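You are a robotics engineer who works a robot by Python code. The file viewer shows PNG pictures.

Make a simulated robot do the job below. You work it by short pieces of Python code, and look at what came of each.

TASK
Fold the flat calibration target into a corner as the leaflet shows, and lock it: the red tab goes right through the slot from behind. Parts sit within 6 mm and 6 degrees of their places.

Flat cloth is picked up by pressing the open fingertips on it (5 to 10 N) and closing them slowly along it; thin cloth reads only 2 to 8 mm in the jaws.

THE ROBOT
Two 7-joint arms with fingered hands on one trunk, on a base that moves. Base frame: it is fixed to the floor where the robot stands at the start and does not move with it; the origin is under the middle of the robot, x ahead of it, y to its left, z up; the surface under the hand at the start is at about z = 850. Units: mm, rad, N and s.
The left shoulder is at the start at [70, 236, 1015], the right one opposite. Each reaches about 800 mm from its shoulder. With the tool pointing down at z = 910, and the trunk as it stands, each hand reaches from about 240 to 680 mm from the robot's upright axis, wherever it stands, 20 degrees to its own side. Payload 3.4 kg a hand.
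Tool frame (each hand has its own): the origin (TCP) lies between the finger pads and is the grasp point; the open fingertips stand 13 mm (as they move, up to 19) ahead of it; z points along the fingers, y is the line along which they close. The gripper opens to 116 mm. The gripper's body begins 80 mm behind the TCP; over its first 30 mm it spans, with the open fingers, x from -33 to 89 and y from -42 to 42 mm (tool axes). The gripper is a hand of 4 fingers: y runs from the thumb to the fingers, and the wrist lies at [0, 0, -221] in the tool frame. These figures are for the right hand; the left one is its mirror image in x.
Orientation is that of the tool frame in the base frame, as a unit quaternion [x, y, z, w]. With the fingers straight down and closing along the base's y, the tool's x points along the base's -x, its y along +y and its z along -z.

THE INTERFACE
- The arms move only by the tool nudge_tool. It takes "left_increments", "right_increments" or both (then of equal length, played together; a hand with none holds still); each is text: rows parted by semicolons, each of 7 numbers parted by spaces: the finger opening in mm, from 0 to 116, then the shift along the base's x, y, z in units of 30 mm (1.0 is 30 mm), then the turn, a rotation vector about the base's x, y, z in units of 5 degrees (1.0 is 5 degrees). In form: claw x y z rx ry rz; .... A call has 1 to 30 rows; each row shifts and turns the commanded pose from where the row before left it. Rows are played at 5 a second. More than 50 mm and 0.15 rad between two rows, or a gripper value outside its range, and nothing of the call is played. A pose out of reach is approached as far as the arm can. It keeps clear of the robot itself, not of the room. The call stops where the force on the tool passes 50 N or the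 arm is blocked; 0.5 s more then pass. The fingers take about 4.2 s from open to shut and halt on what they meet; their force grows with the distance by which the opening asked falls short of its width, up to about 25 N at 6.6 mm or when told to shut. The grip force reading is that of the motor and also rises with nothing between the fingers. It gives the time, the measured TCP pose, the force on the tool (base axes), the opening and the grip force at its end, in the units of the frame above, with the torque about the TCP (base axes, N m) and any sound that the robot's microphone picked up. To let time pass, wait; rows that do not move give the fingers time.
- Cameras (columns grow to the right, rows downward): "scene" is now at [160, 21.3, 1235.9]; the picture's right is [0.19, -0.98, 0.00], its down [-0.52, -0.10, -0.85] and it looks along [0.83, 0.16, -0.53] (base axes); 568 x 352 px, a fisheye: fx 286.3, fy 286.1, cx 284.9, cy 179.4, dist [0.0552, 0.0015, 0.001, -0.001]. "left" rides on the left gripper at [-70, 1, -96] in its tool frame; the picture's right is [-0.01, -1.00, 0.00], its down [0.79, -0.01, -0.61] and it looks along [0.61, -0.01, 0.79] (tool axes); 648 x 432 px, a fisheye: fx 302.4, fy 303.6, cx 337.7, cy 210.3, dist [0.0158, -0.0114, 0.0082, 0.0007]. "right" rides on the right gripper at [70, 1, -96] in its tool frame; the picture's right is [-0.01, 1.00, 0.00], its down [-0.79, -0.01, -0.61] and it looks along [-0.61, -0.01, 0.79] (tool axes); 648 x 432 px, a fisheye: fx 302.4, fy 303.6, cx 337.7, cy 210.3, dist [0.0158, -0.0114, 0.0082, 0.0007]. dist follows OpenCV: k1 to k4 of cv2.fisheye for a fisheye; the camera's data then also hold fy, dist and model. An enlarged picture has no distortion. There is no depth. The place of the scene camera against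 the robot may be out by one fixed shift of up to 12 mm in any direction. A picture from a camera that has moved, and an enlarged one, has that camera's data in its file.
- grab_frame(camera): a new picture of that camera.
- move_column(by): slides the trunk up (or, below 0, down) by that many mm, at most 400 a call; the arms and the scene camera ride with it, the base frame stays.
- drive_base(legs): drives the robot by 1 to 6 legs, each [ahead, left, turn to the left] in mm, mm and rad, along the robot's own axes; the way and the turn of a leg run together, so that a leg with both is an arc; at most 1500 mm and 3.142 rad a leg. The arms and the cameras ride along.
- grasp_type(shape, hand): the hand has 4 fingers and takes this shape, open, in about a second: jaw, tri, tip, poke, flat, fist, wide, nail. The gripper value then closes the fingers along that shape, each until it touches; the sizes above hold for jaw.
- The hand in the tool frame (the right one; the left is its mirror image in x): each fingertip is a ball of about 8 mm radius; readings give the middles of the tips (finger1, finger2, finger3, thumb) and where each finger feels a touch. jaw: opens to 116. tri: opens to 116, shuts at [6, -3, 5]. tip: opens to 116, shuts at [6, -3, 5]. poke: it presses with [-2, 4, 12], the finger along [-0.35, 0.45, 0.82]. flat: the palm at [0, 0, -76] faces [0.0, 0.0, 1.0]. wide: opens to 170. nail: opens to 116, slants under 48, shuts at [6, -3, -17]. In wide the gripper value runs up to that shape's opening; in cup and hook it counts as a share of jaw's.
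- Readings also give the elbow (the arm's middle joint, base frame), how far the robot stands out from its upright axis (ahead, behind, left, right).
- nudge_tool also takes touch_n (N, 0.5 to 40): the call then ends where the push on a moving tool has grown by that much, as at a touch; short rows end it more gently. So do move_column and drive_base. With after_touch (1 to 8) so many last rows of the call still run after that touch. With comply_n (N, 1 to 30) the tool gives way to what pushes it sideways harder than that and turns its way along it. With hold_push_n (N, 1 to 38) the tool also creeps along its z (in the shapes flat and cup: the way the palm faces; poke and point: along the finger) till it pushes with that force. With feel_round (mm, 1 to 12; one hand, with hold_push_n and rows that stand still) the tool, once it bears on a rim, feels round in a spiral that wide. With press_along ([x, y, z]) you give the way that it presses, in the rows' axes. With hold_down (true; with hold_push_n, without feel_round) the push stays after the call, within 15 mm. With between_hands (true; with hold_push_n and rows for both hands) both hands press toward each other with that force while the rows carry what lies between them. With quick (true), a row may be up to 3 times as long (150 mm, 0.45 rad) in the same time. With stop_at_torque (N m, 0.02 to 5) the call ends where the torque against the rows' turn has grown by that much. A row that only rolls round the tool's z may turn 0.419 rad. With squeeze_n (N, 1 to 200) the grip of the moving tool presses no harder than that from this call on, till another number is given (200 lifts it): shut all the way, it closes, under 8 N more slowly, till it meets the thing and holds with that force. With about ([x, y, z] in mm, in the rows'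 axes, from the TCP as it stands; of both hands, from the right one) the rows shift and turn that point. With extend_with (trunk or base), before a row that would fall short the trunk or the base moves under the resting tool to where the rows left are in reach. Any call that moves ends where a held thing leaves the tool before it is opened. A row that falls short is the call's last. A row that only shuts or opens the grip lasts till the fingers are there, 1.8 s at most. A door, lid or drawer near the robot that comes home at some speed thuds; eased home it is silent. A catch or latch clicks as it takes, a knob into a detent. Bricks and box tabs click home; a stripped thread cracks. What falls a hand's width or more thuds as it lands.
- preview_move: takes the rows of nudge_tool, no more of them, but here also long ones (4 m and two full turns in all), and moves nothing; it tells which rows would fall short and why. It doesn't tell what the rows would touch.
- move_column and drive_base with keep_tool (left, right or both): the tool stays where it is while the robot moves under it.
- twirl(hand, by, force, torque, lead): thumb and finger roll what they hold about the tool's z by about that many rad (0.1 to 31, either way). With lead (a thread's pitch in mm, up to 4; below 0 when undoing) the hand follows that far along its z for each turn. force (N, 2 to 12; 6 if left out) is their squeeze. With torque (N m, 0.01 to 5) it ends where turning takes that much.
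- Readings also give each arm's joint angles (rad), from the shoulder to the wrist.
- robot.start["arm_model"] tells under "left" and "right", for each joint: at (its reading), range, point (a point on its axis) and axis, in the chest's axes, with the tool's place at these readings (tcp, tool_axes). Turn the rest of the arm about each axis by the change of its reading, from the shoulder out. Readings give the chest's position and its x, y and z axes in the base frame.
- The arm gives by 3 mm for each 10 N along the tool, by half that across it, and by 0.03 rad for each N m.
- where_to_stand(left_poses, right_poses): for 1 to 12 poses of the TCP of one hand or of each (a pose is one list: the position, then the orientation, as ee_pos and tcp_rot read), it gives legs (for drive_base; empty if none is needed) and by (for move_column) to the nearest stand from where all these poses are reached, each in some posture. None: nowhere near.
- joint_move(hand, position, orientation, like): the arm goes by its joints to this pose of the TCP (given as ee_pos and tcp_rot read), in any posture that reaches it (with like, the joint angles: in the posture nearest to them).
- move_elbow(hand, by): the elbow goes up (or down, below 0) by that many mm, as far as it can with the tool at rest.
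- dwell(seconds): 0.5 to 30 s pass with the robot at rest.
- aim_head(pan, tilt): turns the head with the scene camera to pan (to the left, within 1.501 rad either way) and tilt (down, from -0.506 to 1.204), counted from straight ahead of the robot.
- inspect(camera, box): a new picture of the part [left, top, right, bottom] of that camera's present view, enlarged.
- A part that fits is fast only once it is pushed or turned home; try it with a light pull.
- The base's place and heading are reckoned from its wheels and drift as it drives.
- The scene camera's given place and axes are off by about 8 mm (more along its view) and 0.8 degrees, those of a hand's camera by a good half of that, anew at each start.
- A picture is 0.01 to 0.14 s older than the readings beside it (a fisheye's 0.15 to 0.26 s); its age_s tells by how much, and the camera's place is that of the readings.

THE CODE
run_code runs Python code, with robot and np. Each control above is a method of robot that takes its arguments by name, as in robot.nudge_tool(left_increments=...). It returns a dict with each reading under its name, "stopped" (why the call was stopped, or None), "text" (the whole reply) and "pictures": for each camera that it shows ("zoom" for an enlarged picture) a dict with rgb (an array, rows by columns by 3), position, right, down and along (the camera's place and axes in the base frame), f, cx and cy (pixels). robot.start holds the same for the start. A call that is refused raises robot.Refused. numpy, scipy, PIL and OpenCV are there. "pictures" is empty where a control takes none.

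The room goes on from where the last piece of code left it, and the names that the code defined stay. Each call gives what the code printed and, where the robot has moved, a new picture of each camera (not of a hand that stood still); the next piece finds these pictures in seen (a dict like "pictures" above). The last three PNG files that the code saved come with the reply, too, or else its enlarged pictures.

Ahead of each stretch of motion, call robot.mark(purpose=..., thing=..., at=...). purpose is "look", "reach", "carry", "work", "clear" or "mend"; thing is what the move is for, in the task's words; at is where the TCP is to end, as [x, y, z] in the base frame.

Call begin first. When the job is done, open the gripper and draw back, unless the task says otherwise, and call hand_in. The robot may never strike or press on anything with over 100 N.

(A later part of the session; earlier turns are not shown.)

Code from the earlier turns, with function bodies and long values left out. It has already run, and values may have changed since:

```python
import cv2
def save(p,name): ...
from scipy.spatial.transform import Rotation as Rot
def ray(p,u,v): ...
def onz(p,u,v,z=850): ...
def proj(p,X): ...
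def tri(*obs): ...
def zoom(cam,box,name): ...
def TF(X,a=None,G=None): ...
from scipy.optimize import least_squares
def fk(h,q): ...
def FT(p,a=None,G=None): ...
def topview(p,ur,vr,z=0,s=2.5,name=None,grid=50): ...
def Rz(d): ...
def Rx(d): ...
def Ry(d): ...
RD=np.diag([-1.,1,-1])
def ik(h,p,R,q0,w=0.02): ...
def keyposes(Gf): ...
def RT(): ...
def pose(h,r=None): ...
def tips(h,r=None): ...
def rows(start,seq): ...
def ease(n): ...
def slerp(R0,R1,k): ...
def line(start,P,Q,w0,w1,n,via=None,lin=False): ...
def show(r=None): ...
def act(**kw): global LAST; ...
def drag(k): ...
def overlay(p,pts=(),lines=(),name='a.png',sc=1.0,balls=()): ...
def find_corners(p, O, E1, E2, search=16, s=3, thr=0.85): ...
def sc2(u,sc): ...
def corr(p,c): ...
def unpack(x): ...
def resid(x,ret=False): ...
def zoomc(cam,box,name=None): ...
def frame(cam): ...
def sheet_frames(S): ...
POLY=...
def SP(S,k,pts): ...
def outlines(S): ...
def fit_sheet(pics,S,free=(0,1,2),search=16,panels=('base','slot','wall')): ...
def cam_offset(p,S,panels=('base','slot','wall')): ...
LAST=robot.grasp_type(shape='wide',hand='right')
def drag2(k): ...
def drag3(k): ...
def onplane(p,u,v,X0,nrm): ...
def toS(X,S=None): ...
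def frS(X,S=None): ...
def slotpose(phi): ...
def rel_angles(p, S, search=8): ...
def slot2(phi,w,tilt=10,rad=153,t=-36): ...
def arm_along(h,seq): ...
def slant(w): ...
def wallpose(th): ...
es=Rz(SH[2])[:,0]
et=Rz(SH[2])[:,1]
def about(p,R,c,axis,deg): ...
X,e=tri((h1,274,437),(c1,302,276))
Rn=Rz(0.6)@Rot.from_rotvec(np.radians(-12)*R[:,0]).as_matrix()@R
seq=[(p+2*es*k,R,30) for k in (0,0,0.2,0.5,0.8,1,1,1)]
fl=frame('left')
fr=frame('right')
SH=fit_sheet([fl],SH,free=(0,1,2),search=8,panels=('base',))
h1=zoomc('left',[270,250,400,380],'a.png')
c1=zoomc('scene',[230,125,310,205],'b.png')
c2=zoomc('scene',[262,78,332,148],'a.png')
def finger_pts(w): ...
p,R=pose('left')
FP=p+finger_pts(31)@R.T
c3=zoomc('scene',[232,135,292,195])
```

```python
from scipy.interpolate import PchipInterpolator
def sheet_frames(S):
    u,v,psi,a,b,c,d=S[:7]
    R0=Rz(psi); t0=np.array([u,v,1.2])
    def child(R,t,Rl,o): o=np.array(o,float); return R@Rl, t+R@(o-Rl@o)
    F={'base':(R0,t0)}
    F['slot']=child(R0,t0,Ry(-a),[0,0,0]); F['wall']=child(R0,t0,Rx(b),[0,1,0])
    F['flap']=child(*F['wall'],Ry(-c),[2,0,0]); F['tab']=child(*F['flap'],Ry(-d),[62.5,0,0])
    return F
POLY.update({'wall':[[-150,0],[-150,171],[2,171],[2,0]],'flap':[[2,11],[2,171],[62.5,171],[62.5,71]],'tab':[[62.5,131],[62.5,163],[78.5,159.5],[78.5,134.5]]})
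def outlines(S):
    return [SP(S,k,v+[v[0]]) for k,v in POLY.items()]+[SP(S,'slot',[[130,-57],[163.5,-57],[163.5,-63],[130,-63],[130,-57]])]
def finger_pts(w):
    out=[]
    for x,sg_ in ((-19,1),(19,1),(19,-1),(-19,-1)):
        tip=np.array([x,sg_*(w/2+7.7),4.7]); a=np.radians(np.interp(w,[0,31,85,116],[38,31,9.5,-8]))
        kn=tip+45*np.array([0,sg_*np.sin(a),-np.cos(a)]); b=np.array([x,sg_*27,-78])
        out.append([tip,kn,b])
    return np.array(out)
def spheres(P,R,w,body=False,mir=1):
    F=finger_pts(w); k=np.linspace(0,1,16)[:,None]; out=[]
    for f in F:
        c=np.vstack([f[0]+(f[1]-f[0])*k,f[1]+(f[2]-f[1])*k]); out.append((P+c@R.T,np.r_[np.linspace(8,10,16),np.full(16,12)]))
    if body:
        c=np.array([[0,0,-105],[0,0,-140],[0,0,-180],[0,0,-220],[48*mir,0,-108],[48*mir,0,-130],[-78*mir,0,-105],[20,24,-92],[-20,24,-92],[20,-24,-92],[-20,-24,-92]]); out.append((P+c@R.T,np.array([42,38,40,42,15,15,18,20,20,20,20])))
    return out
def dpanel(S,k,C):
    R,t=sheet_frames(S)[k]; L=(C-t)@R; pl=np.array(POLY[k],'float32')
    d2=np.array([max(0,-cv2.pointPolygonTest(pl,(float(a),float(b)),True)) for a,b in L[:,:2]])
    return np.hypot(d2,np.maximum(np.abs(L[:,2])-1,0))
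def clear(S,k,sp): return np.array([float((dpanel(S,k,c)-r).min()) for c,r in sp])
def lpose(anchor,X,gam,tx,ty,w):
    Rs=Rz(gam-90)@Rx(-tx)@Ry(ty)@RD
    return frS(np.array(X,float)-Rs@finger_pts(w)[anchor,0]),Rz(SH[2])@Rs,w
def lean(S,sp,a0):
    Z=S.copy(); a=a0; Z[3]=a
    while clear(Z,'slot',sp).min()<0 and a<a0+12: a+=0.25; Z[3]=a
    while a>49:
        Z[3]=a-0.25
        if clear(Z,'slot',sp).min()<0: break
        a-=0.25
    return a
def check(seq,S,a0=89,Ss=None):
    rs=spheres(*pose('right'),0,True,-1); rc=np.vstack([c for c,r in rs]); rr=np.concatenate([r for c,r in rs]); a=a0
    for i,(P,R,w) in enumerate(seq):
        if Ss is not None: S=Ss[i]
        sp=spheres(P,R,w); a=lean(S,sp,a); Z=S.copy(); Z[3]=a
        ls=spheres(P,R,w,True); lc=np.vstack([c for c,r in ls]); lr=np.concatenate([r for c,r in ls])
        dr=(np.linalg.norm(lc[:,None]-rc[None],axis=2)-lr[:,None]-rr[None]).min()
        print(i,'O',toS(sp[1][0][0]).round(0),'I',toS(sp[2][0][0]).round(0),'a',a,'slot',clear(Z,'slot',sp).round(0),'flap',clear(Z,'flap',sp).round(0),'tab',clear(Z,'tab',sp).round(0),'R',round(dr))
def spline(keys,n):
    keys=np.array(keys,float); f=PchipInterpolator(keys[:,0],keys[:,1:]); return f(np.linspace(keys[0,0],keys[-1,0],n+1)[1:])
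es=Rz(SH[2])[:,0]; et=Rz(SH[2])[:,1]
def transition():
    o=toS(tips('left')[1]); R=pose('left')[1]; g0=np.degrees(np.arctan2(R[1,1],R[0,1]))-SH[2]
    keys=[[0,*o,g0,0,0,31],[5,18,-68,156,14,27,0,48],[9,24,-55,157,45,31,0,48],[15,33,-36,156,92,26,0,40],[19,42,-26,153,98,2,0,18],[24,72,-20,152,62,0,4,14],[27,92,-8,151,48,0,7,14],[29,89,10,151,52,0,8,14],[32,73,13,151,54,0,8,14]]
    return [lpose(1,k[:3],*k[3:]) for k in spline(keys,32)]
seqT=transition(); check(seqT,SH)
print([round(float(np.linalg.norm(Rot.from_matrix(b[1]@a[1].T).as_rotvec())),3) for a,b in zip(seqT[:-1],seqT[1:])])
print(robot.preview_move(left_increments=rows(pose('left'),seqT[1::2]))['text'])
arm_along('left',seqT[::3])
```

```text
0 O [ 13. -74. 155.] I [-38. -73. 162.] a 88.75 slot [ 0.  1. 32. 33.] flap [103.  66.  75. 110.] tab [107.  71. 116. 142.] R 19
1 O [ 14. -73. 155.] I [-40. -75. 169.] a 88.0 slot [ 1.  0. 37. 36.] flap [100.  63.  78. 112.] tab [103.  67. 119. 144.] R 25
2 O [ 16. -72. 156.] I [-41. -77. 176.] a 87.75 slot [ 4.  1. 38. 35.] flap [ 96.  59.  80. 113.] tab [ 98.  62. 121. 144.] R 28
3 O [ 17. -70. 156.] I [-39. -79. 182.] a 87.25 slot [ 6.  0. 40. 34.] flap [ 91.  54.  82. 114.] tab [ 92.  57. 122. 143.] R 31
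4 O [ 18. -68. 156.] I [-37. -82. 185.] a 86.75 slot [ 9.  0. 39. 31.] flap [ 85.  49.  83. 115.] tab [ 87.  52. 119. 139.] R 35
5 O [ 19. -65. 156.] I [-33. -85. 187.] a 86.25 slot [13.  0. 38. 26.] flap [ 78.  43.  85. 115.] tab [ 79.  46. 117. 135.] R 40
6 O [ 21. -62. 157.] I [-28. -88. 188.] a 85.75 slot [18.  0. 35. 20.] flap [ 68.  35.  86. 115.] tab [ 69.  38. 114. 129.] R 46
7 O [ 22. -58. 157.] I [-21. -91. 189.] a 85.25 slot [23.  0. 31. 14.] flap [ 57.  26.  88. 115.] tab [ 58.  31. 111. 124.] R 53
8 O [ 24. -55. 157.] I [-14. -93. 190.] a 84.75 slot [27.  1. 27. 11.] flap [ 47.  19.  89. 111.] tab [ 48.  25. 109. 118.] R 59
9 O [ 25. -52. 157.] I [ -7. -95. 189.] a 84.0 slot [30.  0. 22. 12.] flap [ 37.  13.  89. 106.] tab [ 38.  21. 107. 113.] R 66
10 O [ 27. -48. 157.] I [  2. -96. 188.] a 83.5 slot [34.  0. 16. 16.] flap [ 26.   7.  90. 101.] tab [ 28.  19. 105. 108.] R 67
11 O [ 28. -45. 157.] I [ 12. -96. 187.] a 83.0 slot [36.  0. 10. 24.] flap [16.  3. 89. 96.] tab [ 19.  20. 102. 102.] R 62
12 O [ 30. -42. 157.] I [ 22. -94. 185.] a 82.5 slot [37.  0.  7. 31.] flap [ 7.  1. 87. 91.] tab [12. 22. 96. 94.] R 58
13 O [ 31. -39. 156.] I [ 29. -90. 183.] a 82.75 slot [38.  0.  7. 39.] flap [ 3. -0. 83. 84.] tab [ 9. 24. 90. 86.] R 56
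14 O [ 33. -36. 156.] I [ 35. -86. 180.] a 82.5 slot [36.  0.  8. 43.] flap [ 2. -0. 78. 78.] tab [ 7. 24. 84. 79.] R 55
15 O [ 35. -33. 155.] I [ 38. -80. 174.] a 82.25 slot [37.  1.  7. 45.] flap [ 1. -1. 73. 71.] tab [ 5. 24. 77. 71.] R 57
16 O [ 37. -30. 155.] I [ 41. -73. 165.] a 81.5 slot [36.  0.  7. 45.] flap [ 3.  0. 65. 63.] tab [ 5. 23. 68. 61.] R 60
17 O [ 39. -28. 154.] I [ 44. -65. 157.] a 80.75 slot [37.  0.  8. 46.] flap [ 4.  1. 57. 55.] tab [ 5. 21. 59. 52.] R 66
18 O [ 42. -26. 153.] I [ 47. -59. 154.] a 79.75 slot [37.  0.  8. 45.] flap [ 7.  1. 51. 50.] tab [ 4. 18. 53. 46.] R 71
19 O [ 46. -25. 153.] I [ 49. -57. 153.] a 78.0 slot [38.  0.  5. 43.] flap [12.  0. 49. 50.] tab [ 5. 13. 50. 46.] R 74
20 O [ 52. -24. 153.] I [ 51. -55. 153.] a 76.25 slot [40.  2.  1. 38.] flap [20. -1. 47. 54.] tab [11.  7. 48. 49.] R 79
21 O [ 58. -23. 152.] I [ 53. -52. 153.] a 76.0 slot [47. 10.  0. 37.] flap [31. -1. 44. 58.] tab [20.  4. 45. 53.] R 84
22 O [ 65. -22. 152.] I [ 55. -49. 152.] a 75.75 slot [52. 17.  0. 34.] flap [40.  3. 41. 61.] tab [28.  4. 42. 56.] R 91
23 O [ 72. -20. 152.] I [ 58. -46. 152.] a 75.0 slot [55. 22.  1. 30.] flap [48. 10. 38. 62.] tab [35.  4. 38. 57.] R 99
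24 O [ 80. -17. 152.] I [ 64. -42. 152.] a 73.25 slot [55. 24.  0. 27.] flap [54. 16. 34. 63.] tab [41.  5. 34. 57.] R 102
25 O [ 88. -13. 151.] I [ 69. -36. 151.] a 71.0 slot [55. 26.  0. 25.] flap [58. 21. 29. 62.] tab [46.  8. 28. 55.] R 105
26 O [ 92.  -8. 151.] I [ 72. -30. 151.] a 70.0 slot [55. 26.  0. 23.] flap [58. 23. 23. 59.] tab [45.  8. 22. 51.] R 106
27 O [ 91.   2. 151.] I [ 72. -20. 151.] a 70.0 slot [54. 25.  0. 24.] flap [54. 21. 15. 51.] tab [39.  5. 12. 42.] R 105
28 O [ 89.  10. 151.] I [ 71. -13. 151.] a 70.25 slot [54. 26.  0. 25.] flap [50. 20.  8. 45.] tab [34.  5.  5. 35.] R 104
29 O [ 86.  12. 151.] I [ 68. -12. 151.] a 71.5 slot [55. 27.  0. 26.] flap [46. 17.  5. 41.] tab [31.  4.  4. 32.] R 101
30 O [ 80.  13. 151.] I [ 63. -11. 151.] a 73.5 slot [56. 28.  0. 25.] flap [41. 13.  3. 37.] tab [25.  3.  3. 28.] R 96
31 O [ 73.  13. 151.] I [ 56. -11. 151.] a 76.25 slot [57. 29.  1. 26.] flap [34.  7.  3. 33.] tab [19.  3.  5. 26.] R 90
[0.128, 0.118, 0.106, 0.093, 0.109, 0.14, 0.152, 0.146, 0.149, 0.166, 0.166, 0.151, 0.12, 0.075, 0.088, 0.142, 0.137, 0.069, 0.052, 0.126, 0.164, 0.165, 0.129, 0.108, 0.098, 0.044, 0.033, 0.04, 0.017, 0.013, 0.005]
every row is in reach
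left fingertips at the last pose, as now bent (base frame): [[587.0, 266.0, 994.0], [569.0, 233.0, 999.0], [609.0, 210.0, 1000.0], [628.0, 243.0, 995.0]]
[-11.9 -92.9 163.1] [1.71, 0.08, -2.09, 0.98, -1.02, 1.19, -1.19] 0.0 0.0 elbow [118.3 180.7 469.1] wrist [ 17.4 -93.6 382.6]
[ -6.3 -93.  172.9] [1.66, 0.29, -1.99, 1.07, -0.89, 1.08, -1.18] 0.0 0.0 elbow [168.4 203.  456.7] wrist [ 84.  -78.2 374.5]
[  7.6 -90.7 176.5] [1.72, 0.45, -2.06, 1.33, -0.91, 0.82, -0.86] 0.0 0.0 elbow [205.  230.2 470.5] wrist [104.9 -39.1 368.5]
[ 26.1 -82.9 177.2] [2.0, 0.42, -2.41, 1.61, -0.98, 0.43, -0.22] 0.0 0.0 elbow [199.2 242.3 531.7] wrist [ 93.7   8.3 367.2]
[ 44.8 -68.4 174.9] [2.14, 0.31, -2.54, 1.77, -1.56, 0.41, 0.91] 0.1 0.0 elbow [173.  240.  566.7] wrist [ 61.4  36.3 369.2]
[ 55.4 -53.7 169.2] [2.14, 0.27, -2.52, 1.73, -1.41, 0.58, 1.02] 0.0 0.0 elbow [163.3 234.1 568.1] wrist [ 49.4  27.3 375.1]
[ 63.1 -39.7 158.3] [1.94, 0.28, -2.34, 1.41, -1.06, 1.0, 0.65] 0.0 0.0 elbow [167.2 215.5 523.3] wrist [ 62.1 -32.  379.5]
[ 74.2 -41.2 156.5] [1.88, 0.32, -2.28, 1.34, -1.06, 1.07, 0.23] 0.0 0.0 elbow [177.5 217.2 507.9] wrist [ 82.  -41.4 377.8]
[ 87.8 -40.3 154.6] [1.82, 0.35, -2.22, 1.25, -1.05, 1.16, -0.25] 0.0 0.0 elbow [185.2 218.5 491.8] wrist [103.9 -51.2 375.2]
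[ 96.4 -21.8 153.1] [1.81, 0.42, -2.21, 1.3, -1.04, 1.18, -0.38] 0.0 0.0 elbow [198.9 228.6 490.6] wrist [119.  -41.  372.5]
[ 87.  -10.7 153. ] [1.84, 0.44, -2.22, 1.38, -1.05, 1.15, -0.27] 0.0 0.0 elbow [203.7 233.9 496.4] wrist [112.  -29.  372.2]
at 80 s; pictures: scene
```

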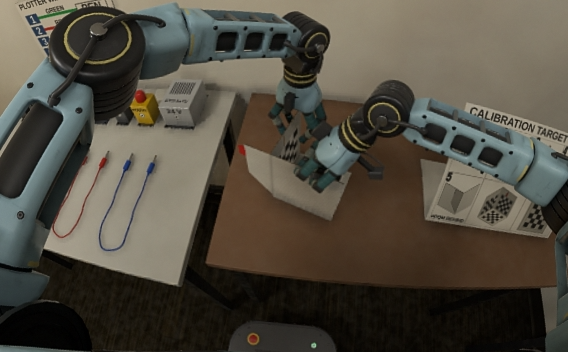

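```python
p,R=pose('right')
Rn=Rot.from_rotvec(np.radians(11)*R[:,0]).as_matrix()@R
seq=line((p,R),p+1.0*et,Rn,0,0,5); seq+=[seq[-1]]*1
robot.mark(purpose="work",thing="flap wall of the calibration target",at=FT(seq[-1][0]).tolist())
r=act(right_increments=rows((p,R),seq),hold_push_n=6,press_along=[0,0,-1],hold_down=True)
fl=frame('left'); SH=fit_sheet([fl],SH,free=(0,1,2),search=8,panels=('base',)); es=Rz(SH[2])[:,0]; et=Rz(SH[2])[:,1]
print(toS(tips('right')))
o=toS(tips('left')[1]); R=pose('left')[1]; g0=np.degrees(np.arctan2(R[1,1],R[0,1]))-SH[2]
keys=[[0,*o,g0,0,0,31],[5,17,-72,156,14,27,0,50],[9,22,-66,157,44,32,0,50],[15.5,31,-50,156,92,27,0,42],[20,40,-40,153,97,3,0,18],[22.5,53,-37,152,84,0,2,14],[24,58,-36,152,78,0,3,14]]
seqT=[lpose(1,k[:3],*k[3:]) for k in spline(keys,29)]
print(max(float(np.linalg.norm(Rot.from_matrix(b[1]@a[1].T).as_rotvec())) for a,b in zip(seqT[:-1],seqT[1:])))
check(seqT[::2],SH)
robot.mark(purpose="reach",thing="red tab",at=FT(lpose(1,[73,13,151],54,0,8,14)[0]).tolist())
r=act(left_increments=rows(pose('left'),seqT))
print(toS(tips('left')))
```

```text
t 81.8 stopped: None
   left_touch: [[-18.9, 16.9, 3.6], -, -, -]
   right_still pressing with: 6
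   right_touch: [[17.6, 0.7, -0.1], [-18.8, 2.7, -0.7], [-18.0, 0.2, 0.8], [18.0, -1.0, 1.0]]
   right joints allow a turn about the tool's z of: [1.396, -4.712]
   robot x, y, heading: [192.8, -101.2, 0.442]
   chest position: [199.1, -100.0, 1294.2]
left p [-112.9  -20.8  157.8] z [-0.004, -0.0, -1.0] y [0.364, 0.931, -0.002] F [-1.7  0.7  0.6] w 31.0 gf 0.1 q [1.74, 0.01, -2.15, 0.98, -1.08, 1.21, -1.13] elbow [-334.6  168.7  475.5]
    tips [[-86.4, -5.4, 152.9], [-122.5, 8.2, 153.2], [-139.3, -35.1, 153.9], [-103.3, -49.0, 154.0]]
right p [-224.   -51.2  151.8] z [0.176, 0.423, -0.889] y [-0.939, 0.342, -0.023] F [-1.4 -0.7  4.2] w 12.5 gf 25.1 q [1.32, 0.68, -1.6, 1.96, -1.9, 1.0, 1.68] elbow [-367.8 -428.5  387.8]
    tips [[-235.1, -64.6, 142.9], [-223.6, -33.4, 160.6], [-214.4, -36.7, 159.9], [-224.3, -67.7, 142.8]]
fit [-197.9, 20.3, 71.4, 89.0, 90.0, 0.0, 0.0] [('base', 13, 0.15)]
[[-92.3   8.2 142.9]
 [-59.1   7.3 160.6]
 [-59.3  -2.5 159.9]
 [-91.9  -3.  142.8]]
0.13323781095954987
0 O [ 13. -75. 154.] I [-38. -74. 159.] a 89 slot [ 1.  2. 31. 32.] flap [103.  66.  76. 111.] tab [107.  72. 116. 143.] R 22
1 O [ 15. -74. 155.] I [-42. -77. 172.] a 88.0 slot [ 2.  0. 39. 37.] flap [100.  62.  81. 115.] tab [102.  66. 123. 147.] R 32
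2 O [ 16. -73. 156.] I [-42. -83. 183.] a 87.5 slot [ 7.  0. 42. 35.] flap [ 93.  56.  87. 119.] tab [ 95.  60. 124. 146.] R 40
3 O [ 18. -71. 156.] I [-37. -89. 188.] a 86.75 slot [12.  0. 40. 29.] flap [ 85.  49.  91. 121.] tab [ 86.  52. 121. 141.] R 48
4 O [ 20. -69. 157.] I [-28. -98. 191.] a 86.0 slot [20.  0. 35. 19.] flap [ 71.  39.  96. 124.] tab [ 73.  43. 118. 133.] R 60
5 O [ 22. -66. 157.] I [ -17. -105.  192.] a 85.25 slot [27.  0. 29. 13.] flap [ 57.  29. 100. 119.] tab [ 58.  34. 115. 126.] R 72
6 O [ 24. -62. 157.] I [  -4. -109.  191.] a 84.5 slot [33.  0. 20. 15.] flap [ 41.  21.  99. 112.] tab [ 43.  29. 113. 118.] R 72
7 O [ 26. -58. 157.] I [  11. -110.  189.] a 83.75 slot [37.  0. 11. 26.] flap [ 25.  13.  97. 103.] tab [ 27.  27. 109. 110.] R 63
8 O [ 29. -54. 156.] I [  25. -106.  185.] a 83.25 slot [38.  0.  8. 37.] flap [12.  9. 94. 96.] tab [ 16.  29. 106. 102.] R 59
9 O [ 31. -49. 156.] I [  34. -100.  181.] a 83.25 slot [37.  1.  9. 44.] flap [ 5.  6. 92. 91.] tab [11. 28. 98. 93.] R 58
10 O [ 34. -45. 155.] I [ 38. -91. 170.] a 82.5 slot [36.  0.  7. 45.] flap [ 5.  6. 83. 81.] tab [12. 28. 86. 80.] R 65
11 O [ 37. -42. 154.] I [ 42. -78. 158.] a 81.25 slot [37.  0.  7. 45.] flap [ 9.  9. 70. 68.] tab [14. 28. 73. 66.] R 77
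12 O [ 43. -39. 153.] I [ 46. -71. 154.] a 79.25 slot [38.  0.  5. 43.] flap [14. 10. 63. 62.] tab [15. 24. 65. 59.] R 83
13 O [ 52. -37. 152.] I [ 50. -66. 152.] a 76.75 slot [43.  5.  0. 38.] flap [26.  9. 58. 66.] tab [22. 16. 60. 62.] R 91
14 O [ 58. -36. 152.] I [ 52. -65. 152.] a 76.25 slot [47. 10.  0. 37.] flap [35.  9. 57. 69.] tab [29. 14. 58. 65.] R 96
t 88.1 stopped: None
   right_still pressing with: 6
   right_touch: [[18.2, 0.8, 0.0], [-19.4, 1.9, -0.1], [-17.8, -0.1, 1.1], [18.5, -0.7, 1.5]]
   left joints allow a turn about the tool's z of: [3.142, -2.967]
   robot x, y, heading: [192.8, -101.2, 0.442]
   chest position: [197.4, -99.9, 1293.5]
left p [-122.7   74.   155. ] z [-0.028, -0.044, -0.999] y [-0.86, 0.51, 0.001] F [0.4 0.2 0.7] w 14.2 gf 0.1 q [1.73, 0.36, -2.06, 1.25, -1.22, 1.21, 0.23] elbow [-343.8  265.   474.7]
    tips [[-126.2, 97.8, 149.2], [-145.0, 65.0, 151.1], [-120.0, 50.3, 151.9], [-99.9, 82.0, 149.4]]
right p [-223.1  -50.9  152. ] z [0.178, 0.423, -0.888] y [-0.939, 0.342, -0.025] F [-0.8 -0.2  4.2] w 12.5 gf 24.9 q [1.32, 0.68, -1.6, 1.96, -1.9, 1.0, 1.68] elbow [-369.9 -429.7  389.5]
    tips [[-234.2, -64.4, 143.1], [-224.5, -32.4, 160.4], [-213.5, -36.5, 160.1], [-223.4, -67.5, 142.9]]
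[[ 96.4 -43.2 149.2]
 [ 59.2 -35.9 151.1]
 [ 53.3 -64.2 151.9]
 [ 89.7 -73.2 149.4]]
at 88 s; pictures: scene, right, left
```

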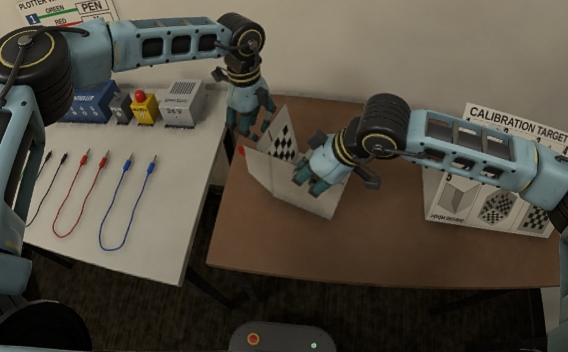

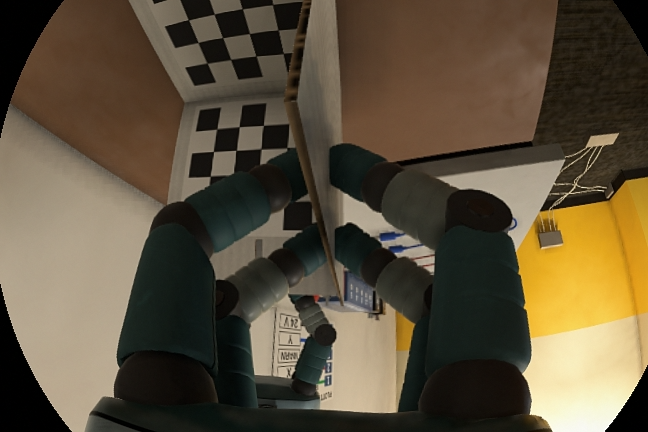

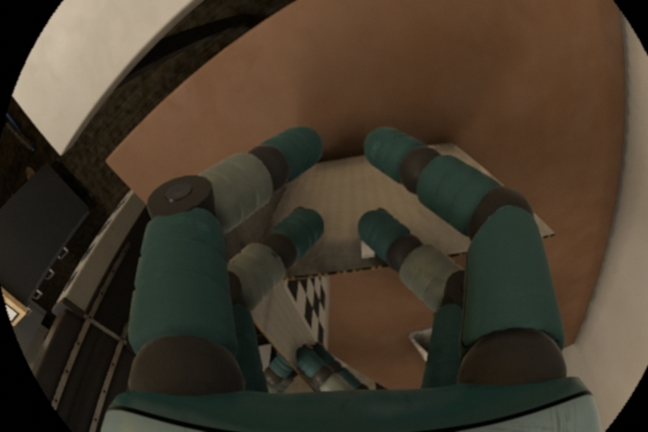

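```python
fl=frame('left'); fr=frame('right'); SH[3]=76
c3=zoomc('scene',[222,95,312,185])
Z=fit_sheet([fr],SH,free=(0,1,2,3),search=10,panels=('base','slot'))
overlay(c3,lines=outlines(SH),balls=tips('left'),name='a.png',sc=1.6)
overlay(fl,lines=outlines(SH),name='b.png',sc=1.6)
```

```text
fit [-197.4, 21.4, 71.9, 76.1, 90.0, 0.0, 0.0] [('base', 11, 0.11), ('slot', 7, 0.14)]
at 88 s; pictures: a.png, b.png
```

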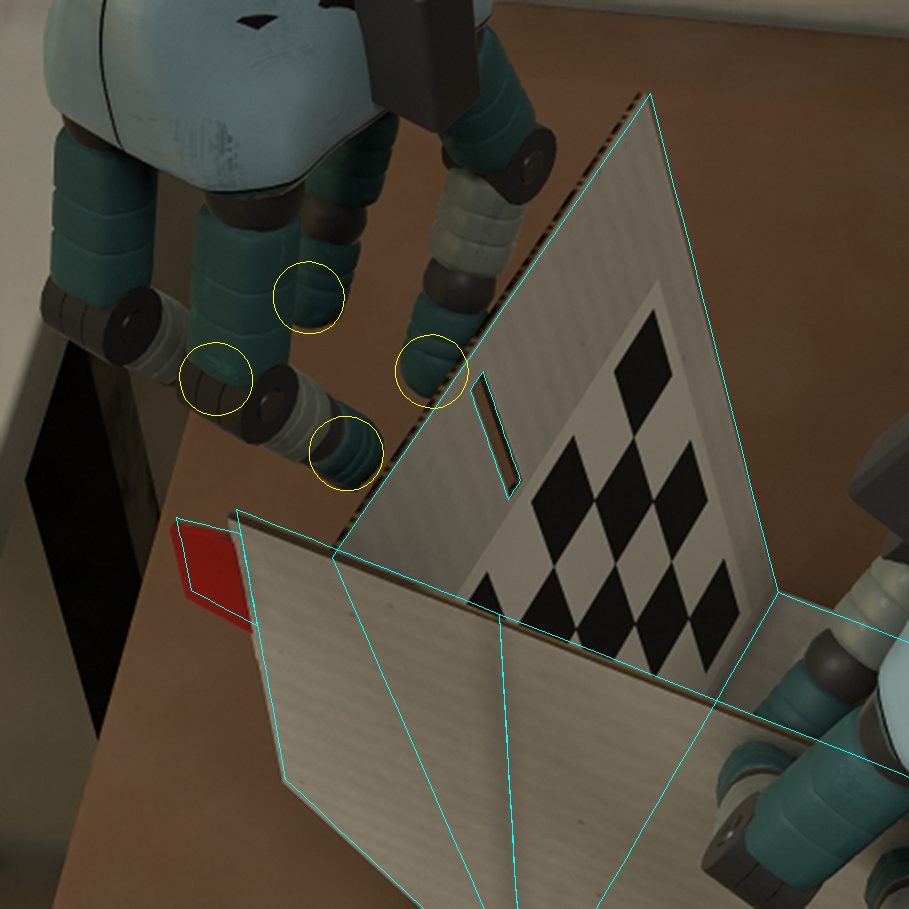

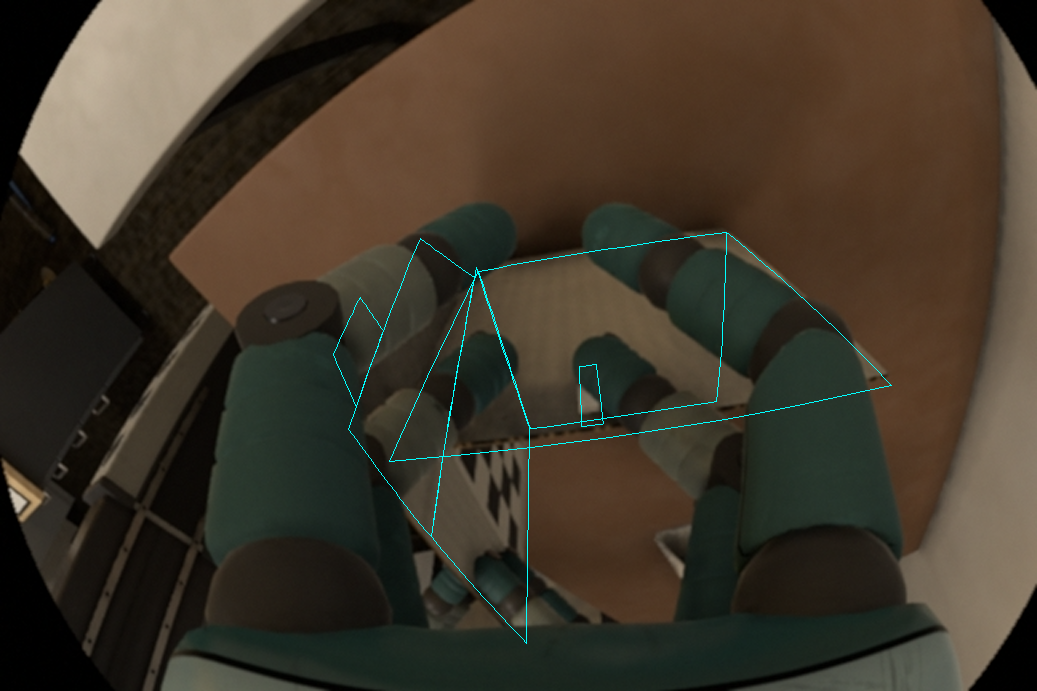

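```python
SH[:5]=[-197.6,21.2,71.9,76,89.7]; es=Rz(SH[2])[:,0]; et=Rz(SH[2])[:,1]
def lstate():
    o=toS(tips('left')[1]); R=Rz(-SH[2])@pose('left')[1]@RD
    a=Rot.from_matrix(R).as_euler('ZXY',degrees=True)
    w=LAST['left_grip_width']; o2=toS(pose('left')[0]+pose('left')[1]@finger_pts(w)[1,0])
    return [*o2,a[0]+90,-a[1],a[2],w]
s0=lstate(); print(np.round(s0,1)); s0[-1]=14
keys=[[0,*s0],[3,78,-26,152,60,0,5,14],[6,93,-8,151,46,0,7,14],[9,88,11,151,54,0,8,14],[12,76,14.5,151,57,0,8,14],[13,75,14.5,151,57,0,8,14]]
seq=[lpose(1,k[:3],*k[3:]) for k in spline(keys,13)]
check(seq,SH,76)
robot.mark(purpose="reach",thing="red tab",at=FT(seq[-1][0]).tolist())
r=act(left_increments=rows(pose('left'),seq))
print(toS(tips('left')))
fl=frame('left'); fr=frame('right')
c3=zoomc('scene',[212,110,292,190])
h1=zoomc('left',[230,130,450,350])
overlay(c3,lines=outlines(SH),balls=tips('left'),name='a.png',sc=1.6)
overlay(h1,lines=outlines(SH)[3:5],balls=tips('left'),name='b.png',sc=1.5)
```

```text
[ 57.9 -36.1 151.3  77.4  -0.1   3.   14.2]
0 O [ 65. -34. 152.] I [ 56. -61. 152.] a 75.25 slot [51. 15.  0. 34.] flap [44. 12. 54. 72.] tab [36. 15. 55. 68.] R 101
1 O [ 72. -30. 152.] I [ 60. -57. 152.] a 74.0 slot [53. 19.  0. 32.] flap [52. 16. 50. 72.] tab [41. 13. 50. 67.] R 107
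2 O [ 78. -26. 152.] I [ 63. -51. 152.] a 73.0 slot [54. 22.  0. 30.] flap [57. 20. 44. 71.] tab [45. 12. 44. 65.] R 111
3 O [ 84. -21. 152.] I [ 67. -45. 152.] a 71.75 slot [55. 24.  0. 27.] flap [60. 23. 38. 68.] tab [48. 11. 37. 62.] R 110
4 O [ 90. -14. 151.] I [ 71. -36. 151.] a 70.5 slot [55. 26.  0. 24.] flap [61. 24. 30. 64.] tab [49. 11. 29. 58.] R 109
5 O [ 93.  -8. 151.] I [ 73. -29. 151.] a 70.0 slot [55. 27.  0. 22.] flap [59. 24. 24. 59.] tab [46.  9. 22. 52.] R 107
6 O [ 92.  -1. 151.] I [ 72. -23. 151.] a 70.0 slot [55. 27.  1. 23.] flap [56. 22. 17. 54.] tab [42.  6. 15. 45.] R 106
7 O [ 90.   7. 151.] I [ 72. -16. 151.] a 70.0 slot [54. 25.  1. 25.] flap [52. 20. 12. 48.] tab [37.  4.  9. 39.] R 106
8 O [ 88.  11. 151.] I [ 71. -13. 151.] a 70.25 slot [54. 25.  0. 26.] flap [49. 19.  8. 45.] tab [34.  5.  6. 34.] R 105
9 O [ 84.  13. 151.] I [ 67. -11. 151.] a 71.5 slot [54. 26.  0. 27.] flap [45. 16.  5. 41.] tab [30.  3.  4. 31.] R 102
10 O [ 79.  14. 151.] I [ 63. -10. 151.] a 73.25 slot [55. 27.  1. 27.] flap [41. 12.  3. 37.] tab [25.  3.  3. 28.] R 99
11 O [ 76.  15. 151.] I [ 60. -10. 151.] a 74.25 slot [55. 27.  0. 27.] flap [38. 10.  3. 35.] tab [22.  4.  3. 26.] R 96
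12 O [ 75.  14. 151.] I [ 59. -10. 151.] a 74.75 slot [56. 27.  0. 27.] flap [37.  9.  3. 34.] tab [21.  4.  3. 26.] R 95
t 91.7 stopped: None
   right_still pressing with: 6
   right_touch: [[17.2, 0.9, 0.8], [-19.0, 1.2, 0.1], [-18.3, 0.1, 0.0], [18.0, -1.2, 0.7]]
   left joints allow a turn about the tool's z of: [2.793, -3.316]
   robot x, y, heading: [192.8, -101.2, 0.442]
   chest position: [197.1, -99.8, 1293.6]
left p [-162.6   98.7  152.4] z [-0.104, -0.082, -0.991] y [-0.628, 0.778, 0.002] F [-0.3  0.5  0.3] w 13.4 gf 0.0 q [1.75, 0.52, -2.05, 1.44, -1.21, 1.22, -0.12] elbow [-357.9  306.1  479.9]
    tips [[-157.9, 121.9, 145.2], [-186.8, 97.8, 150.1], [-168.5, 74.9, 150.0], [-138.8, 97.9, 145.3]]
right p [-223.2  -50.8  152. ] z [0.178, 0.423, -0.888] y [-0.939, 0.342, -0.025] F [-1.4 -0.2  5.1] w 12.3 gf 24.7 q [1.32, 0.68, -1.6, 1.96, -1.9, 1.0, 1.68] elbow [-369.9 -429.7  389.5]
    tips [[-234.2, -64.2, 143.1], [-224.5, -32.3, 160.4], [-213.5, -36.3, 160.1], [-223.4, -67.3, 142.9]]
[[108.1  -6.4 145.2]
 [ 76.2  13.5 150.1]
 [ 60.1 -11.  150. ]
 [ 91.2 -32.1 145.3]]
at 92 s; pictures: scene, left, a.png, b.png
```

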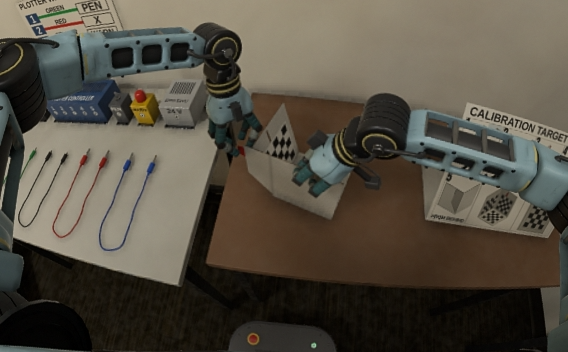

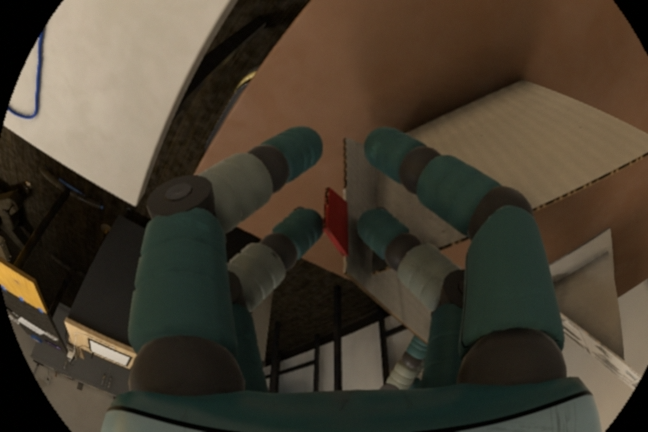

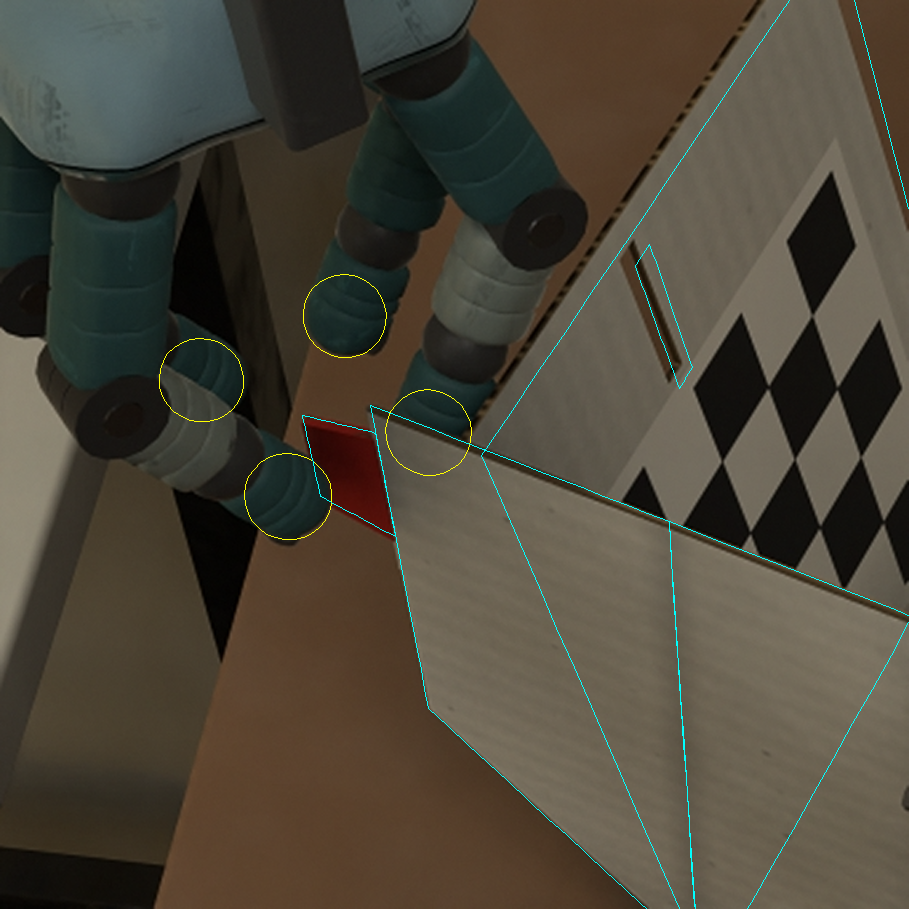

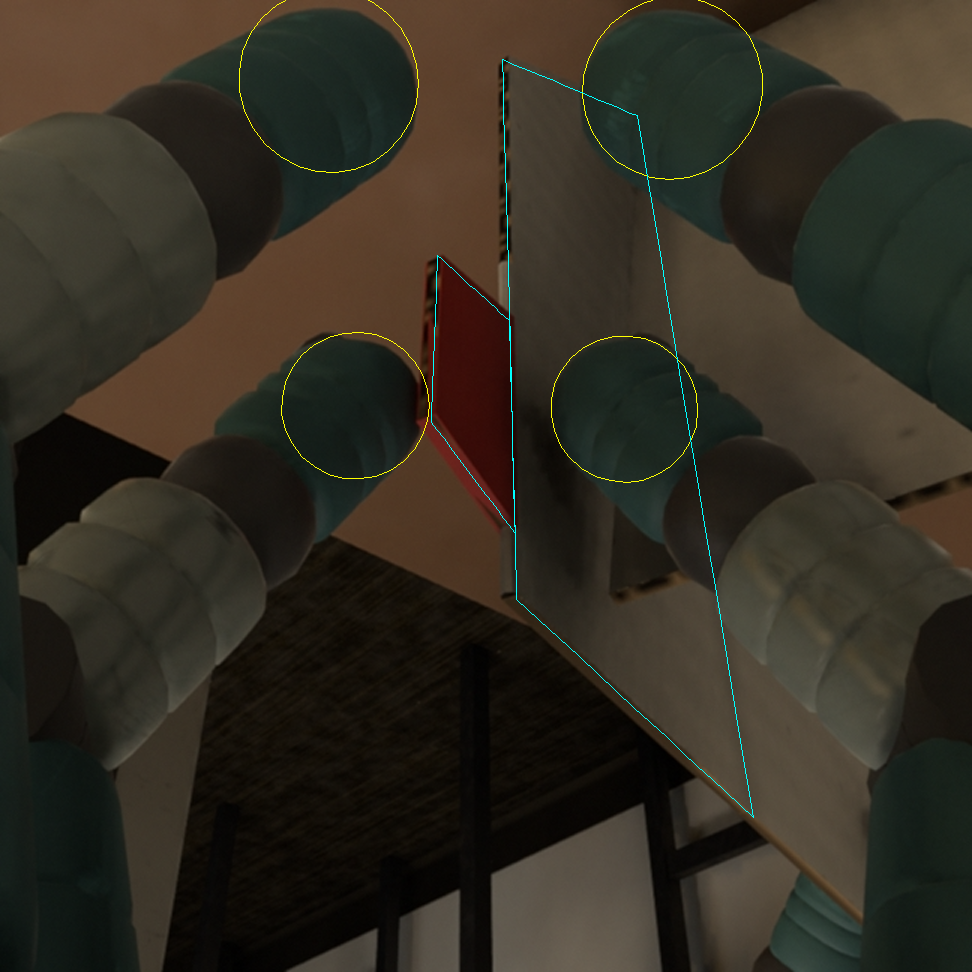

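```python
from scipy.optimize import brentq
SH[4]=89.45
def bendpose(beta,a=11.5,gap=0.0,off=8.6,S=None,w=14):
    S=SH if S is None else S
    Z=S.copy(); Z[6]=beta
    X=toS(SP(Z,'tab',[62.5+a,151,-off]))
    ty=np.interp(beta,[30,130],[8,13])
    f=lambda g: dpanel(Z,'flap',spheres(*lpose(1,X,g,0,ty,w))[2][0][:16]).__sub__(np.linspace(8,10,16)).min()-gap
    gs=np.arange(75,-30,-0.5); g=next(g for g in gs if f(g)<=0)
    return lpose(1,X,g,0,ty,w),Z,g
bs=[0,10,22,35,48,61,73,83,90]
BP=[bendpose(b) for b in bs+[100,110,120,130,140]]
print([b[2] for b in BP]); check([b[0] for b in BP],SH,76,[b[1] for b in BP])
seq=line(pose('left'),*BP[0][0][:2],14,14,3,lin=True)+[b[0] for b in BP[1:len(bs)]]
robot.mark(purpose="work",thing="red tab",at=FT(BP[-1][0][0]).tolist())
r=act(left_increments=rows(pose('left'),seq))
print(toS(tips('left')))
Z=SH.copy(); Z[6]=90; Z[3]=85
c3=zoomc('scene',[222,115,302,195])
h1=zoomc('left',[230,130,450,350])
overlay(c3,lines=outlines(Z)[3:5],balls=tips('left'),name='a.png',sc=1.6)
overlay(h1,lines=outlines(Z)[3:5],balls=tips('left'),name='b.png',sc=1.5)
```

```text
[np.float64(36.5), np.float64(31.5), np.float64(25.5), np.float64(18.5), np.float64(12.0), np.float64(6.0), np.float64(1.0), np.float64(-3.0), np.float64(-5.0), np.float64(-7.5), np.float64(-9.5), np.float64(-10.5), np.float64(-10.5), np.float64(-10.0)]
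0 O [ 74.  11. 151.] I [ 50.  -6. 151.] a 79.5 slot [59. 38.  0. 15.] flap [32.  6. -0. 31.] tab [19. -0.  6. 30.] R 77
1 O [ 75.   9. 151.] I [ 50.  -6. 151.] a 80.0 slot [59. 40.  0. 13.] flap [33.  6. -0. 33.] tab [20. -0.  6. 30.] R 76
2 O [ 76.   6. 151.] I [ 50.  -7. 151.] a 80.5 slot [58. 42.  0.  9.] flap [34.  6. -0. 34.] tab [20. -0.  7. 30.] R 73
3 O [ 77.   3. 151.] I [ 49.  -6. 151.] a 81.25 slot [57. 44.  0.  5.] flap [35.  6. -0. 35.] tab [21. -0.  7. 29.] R 70
4 O [ 77.  -0. 151.] I [ 48.  -6. 151.] a 82.0 slot [55. 46.  0.  2.] flap [36.  6. -0. 37.] tab [21. -0.  8. 29.] R 68
5 O [ 76.  -3. 151.] I [ 46.  -7. 151.] a 83.25 slot [53. 48.  1.  0.] flap [37.  6. -0. 37.] tab [22. -0.  9. 29.] R 65
6 O [ 74.  -6. 151.] I [ 45.  -7. 151.] a 86.0 slot [56. 54.  5.  0.] flap [38.  6. -0. 37.] tab [23. -0. 11. 29.] R 63
7 O [ 72.  -8. 151.] I [ 43.  -6. 151.] a 87.75 slot [56. 57.  7.  0.] flap [39.  6. -0. 37.] tab [24. -0. 11. 29.] R 61
8 O [ 71.  -9. 151.] I [ 42.  -6. 151.] a 89.0 slot [56. 59.  8.  0.] flap [40.  6. -0. 37.] tab [25. -0. 12. 30.] R 60
9 O [ 69. -10. 151.] I [ 40.  -7. 151.] a 90.25 slot [56. 61.  9.  0.] flap [41.  5. -0. 37.] tab [26. -0. 12. 30.] R 57
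10 O [ 67. -11. 151.] I [ 38.  -6. 151.] a 91.75 slot [56. 62. 10.  0.] flap [41.  5. -0. 36.] tab [27. -0. 11. 31.] R 55
11 O [ 64. -12. 151.] I [ 35.  -6. 151.] a 92.75 slot [55. 62. 11.  0.] flap [42.  5. -0. 36.] tab [28. -0. 11. 33.] R 52
12 O [ 62. -12. 151.] I [ 33.  -7. 151.] a 93.75 slot [55. 62. 11.  0.] flap [42.  5. -0. 36.] tab [30. -0. 11. 34.] R 50
13 O [ 59. -12. 151.] I [ 30.  -6. 151.] a 94.5 slot [55. 62. 11.  0.] flap [41.  5. -0. 36.] tab [31. -0. 11. 36.] R 48
t 94.6 stopped: None
   left_touch: [-, [16.4, 10.0, 5.4], [25.2, -14.3, 7.6], -]
   right_still pressing with: 6
   right_touch: [[17.2, 0.8, -0.1], [-19.6, 1.8, -0.1], [-18.2, 0.4, -0.1], [17.5, -1.4, 0.9]]
   left joints allow a turn about the tool's z of: [1.745, -4.363]
   robot x, y, heading: [192.8, -101.2, 0.442]
   chest position: [197.5, -99.7, 1293.6]
left p [-154.6   64.2  154.2] z [-0.178, 0.07, -0.982] y [0.393, 0.92, -0.006] F [2.4 1.3 0.4] w 12.9 gf 0.1 q [1.65, 0.28, -1.96, 1.18, -1.27, 1.44, -1.16] elbow [-337.   246.3  454.8]
    tips [[-132.4, 71.1, 145.8], [-166.5, 86.2, 152.6], [-178.0, 59.3, 153.8], [-143.9, 43.6, 145.5]]
right p [-223.5  -51.   152. ] z [0.178, 0.423, -0.888] y [-0.939, 0.342, -0.025] F [-2.3 -1.5  5.8] w 12.4 gf 25.1 q [1.32, 0.68, -1.6, 1.96, -1.9, 1.0, 1.68] elbow [-369.9 -429.7  389.5]
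    tips [[-233.3, -64.7, 142.6], [-224.8, -32.5, 160.4], [-213.8, -36.5, 160.1], [-223.7, -67.5, 142.9]]
[[ 67.7 -46.5 145.8]
 [ 71.4  -9.4 152.6]
 [ 42.3  -6.8 153.8]
 [ 38.  -44.1 145.5]]
at 95 s; pictures: scene, left, a.png, b.png
```

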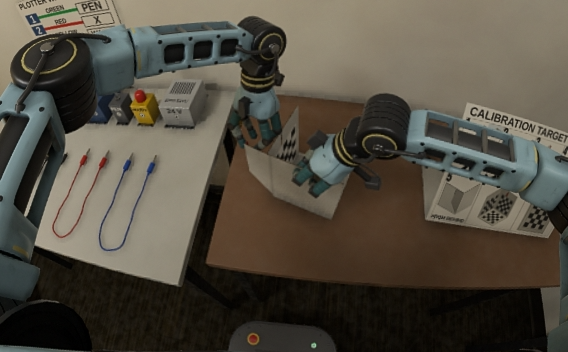

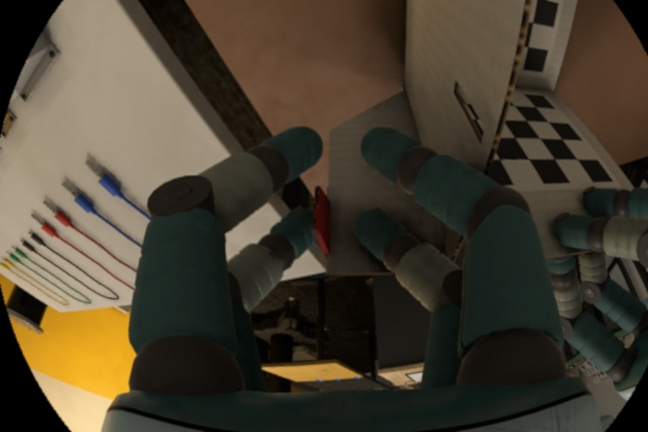

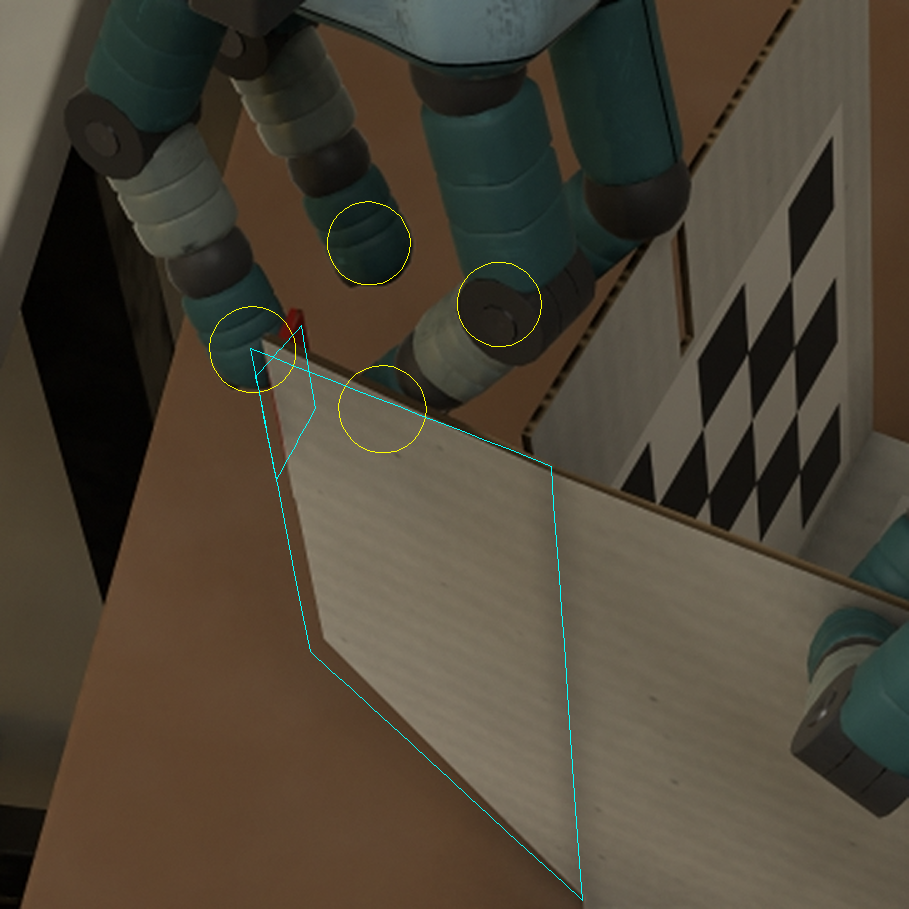

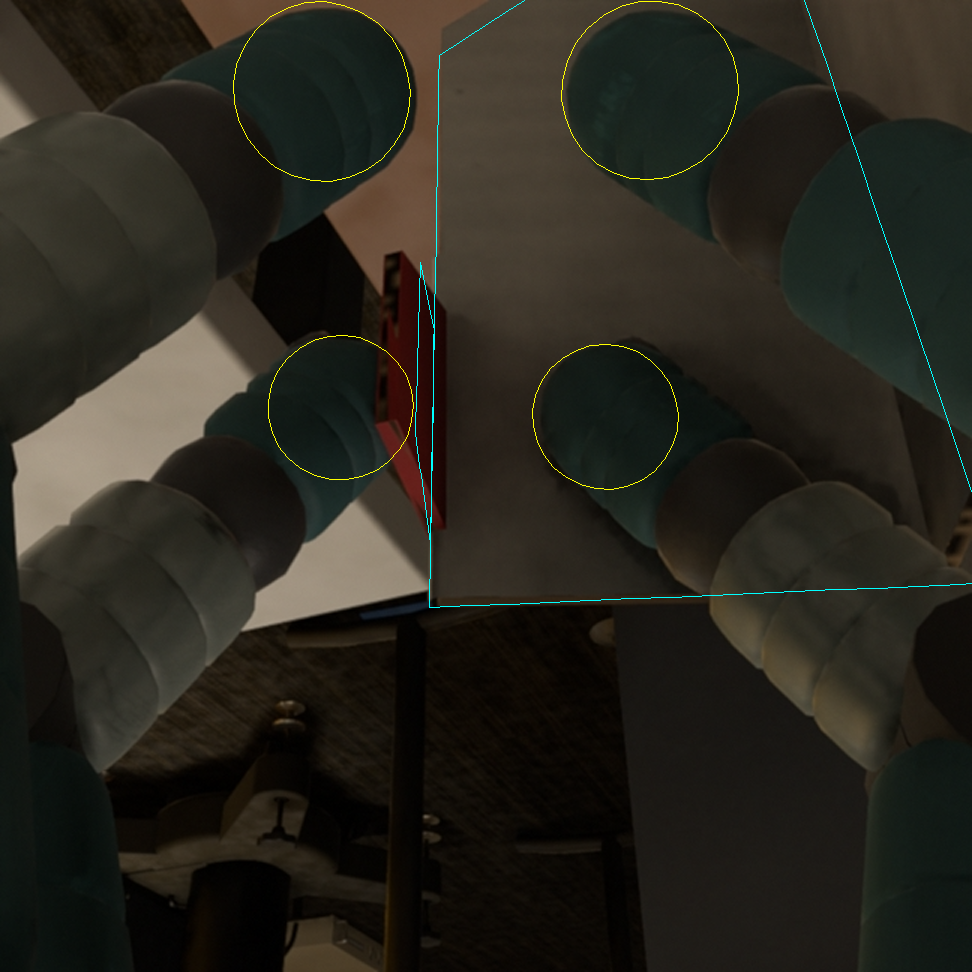

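```python
KP={'tt':('tab',[78.5,159.5]),'tb':('tab',[78.5,134.5]),'rt':('tab',[62.5,163]),'rb':('tab',[62.5,131]),'ft':('flap',[62.5,171]),'fb':('flap',[62.5,71]),'ct':('wall',[2,171]),'cb':('wall',[2,1]),'sn':('slot',[170,0]),'sf':('slot',[170,-150]),'sb':('slot',[0,-150]),'wt':('wall',[-150,171]),'wb':('wall',[-150,1])}
def fit_pts(obs,S,sig=(1.5,1.5,0.7,5,2,10,30),camsig=0.8):
    S=np.array(S,float); nc=len(obs)
    def f(x,each=False):
        Z=x[:7]; o=[]; inf=[]
        for i,(p,sc,d) in enumerate(obs):
            off=x[7+3*i:10+3*i]
            for k,uv in d.items():
                kk=KP[k] if isinstance(k,str) else k
                X=FT(SP(Z,kk[0],list(kk[1]))+off); e=(proj(p,X)-sc2(uv,sc))*np.linalg.norm(X-p['position'])/p['f']; o.append(e/0.5); inf.append((k,np.round(e,1).tolist()))
            o.append(off/(camsig if i else 0.3))
        return inf if each else np.concatenate(o+[(Z-S)/np.array(sig)])
    s=least_squares(f,np.r_[S,np.zeros(3*nc)],loss='soft_l1',f_scale=2)
    print(np.round(s.x[:7],1).tolist(),np.round(s.x[7:],1).tolist(),f(s.x,True)); return s.x[:7]
Z=fit_pts([(h1,1.5,dict(tt=(386,423),tb=(394,253),rt=(437,527),ft=(432,600),fb=(442,30))),(c3,1.6,dict(ft=(262,337),fb=(324,637),tt=(294,311),sn=(527,440)))],Z)
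for k in ('ct','ft','rt','tt'): print(k,toS(SP(Z,*KP[k])))
```

```text
[-197.3, 20.4, 71.9, 86.9, 88.4, 4.8, 72.1] [0.0, -0.0, 0.0, 0.1, -0.1, 0.1] [('tt', [-0.0, 0.0]), ('tb', [-0.0, -0.5]), ('rt', [-0.2, 0.4]), ('ft', [0.3, -0.4]), ('fb', [-0.0, 0.4]), ('ft', [-0.1, 0.4]), ('fb', [0.0, -0.2]), ('tt', [0.0, -0.2]), ('sn', [-0.0, 0.0])]
ct [  1.4   5.2 171.1]
ft [ 61.7   0.1 171.3]
rt [ 61.7  -0.1 163.3]
tt [ 65.3 -15.8 160.2]
at 95 s; pictures: none, as the robot has not moved
```

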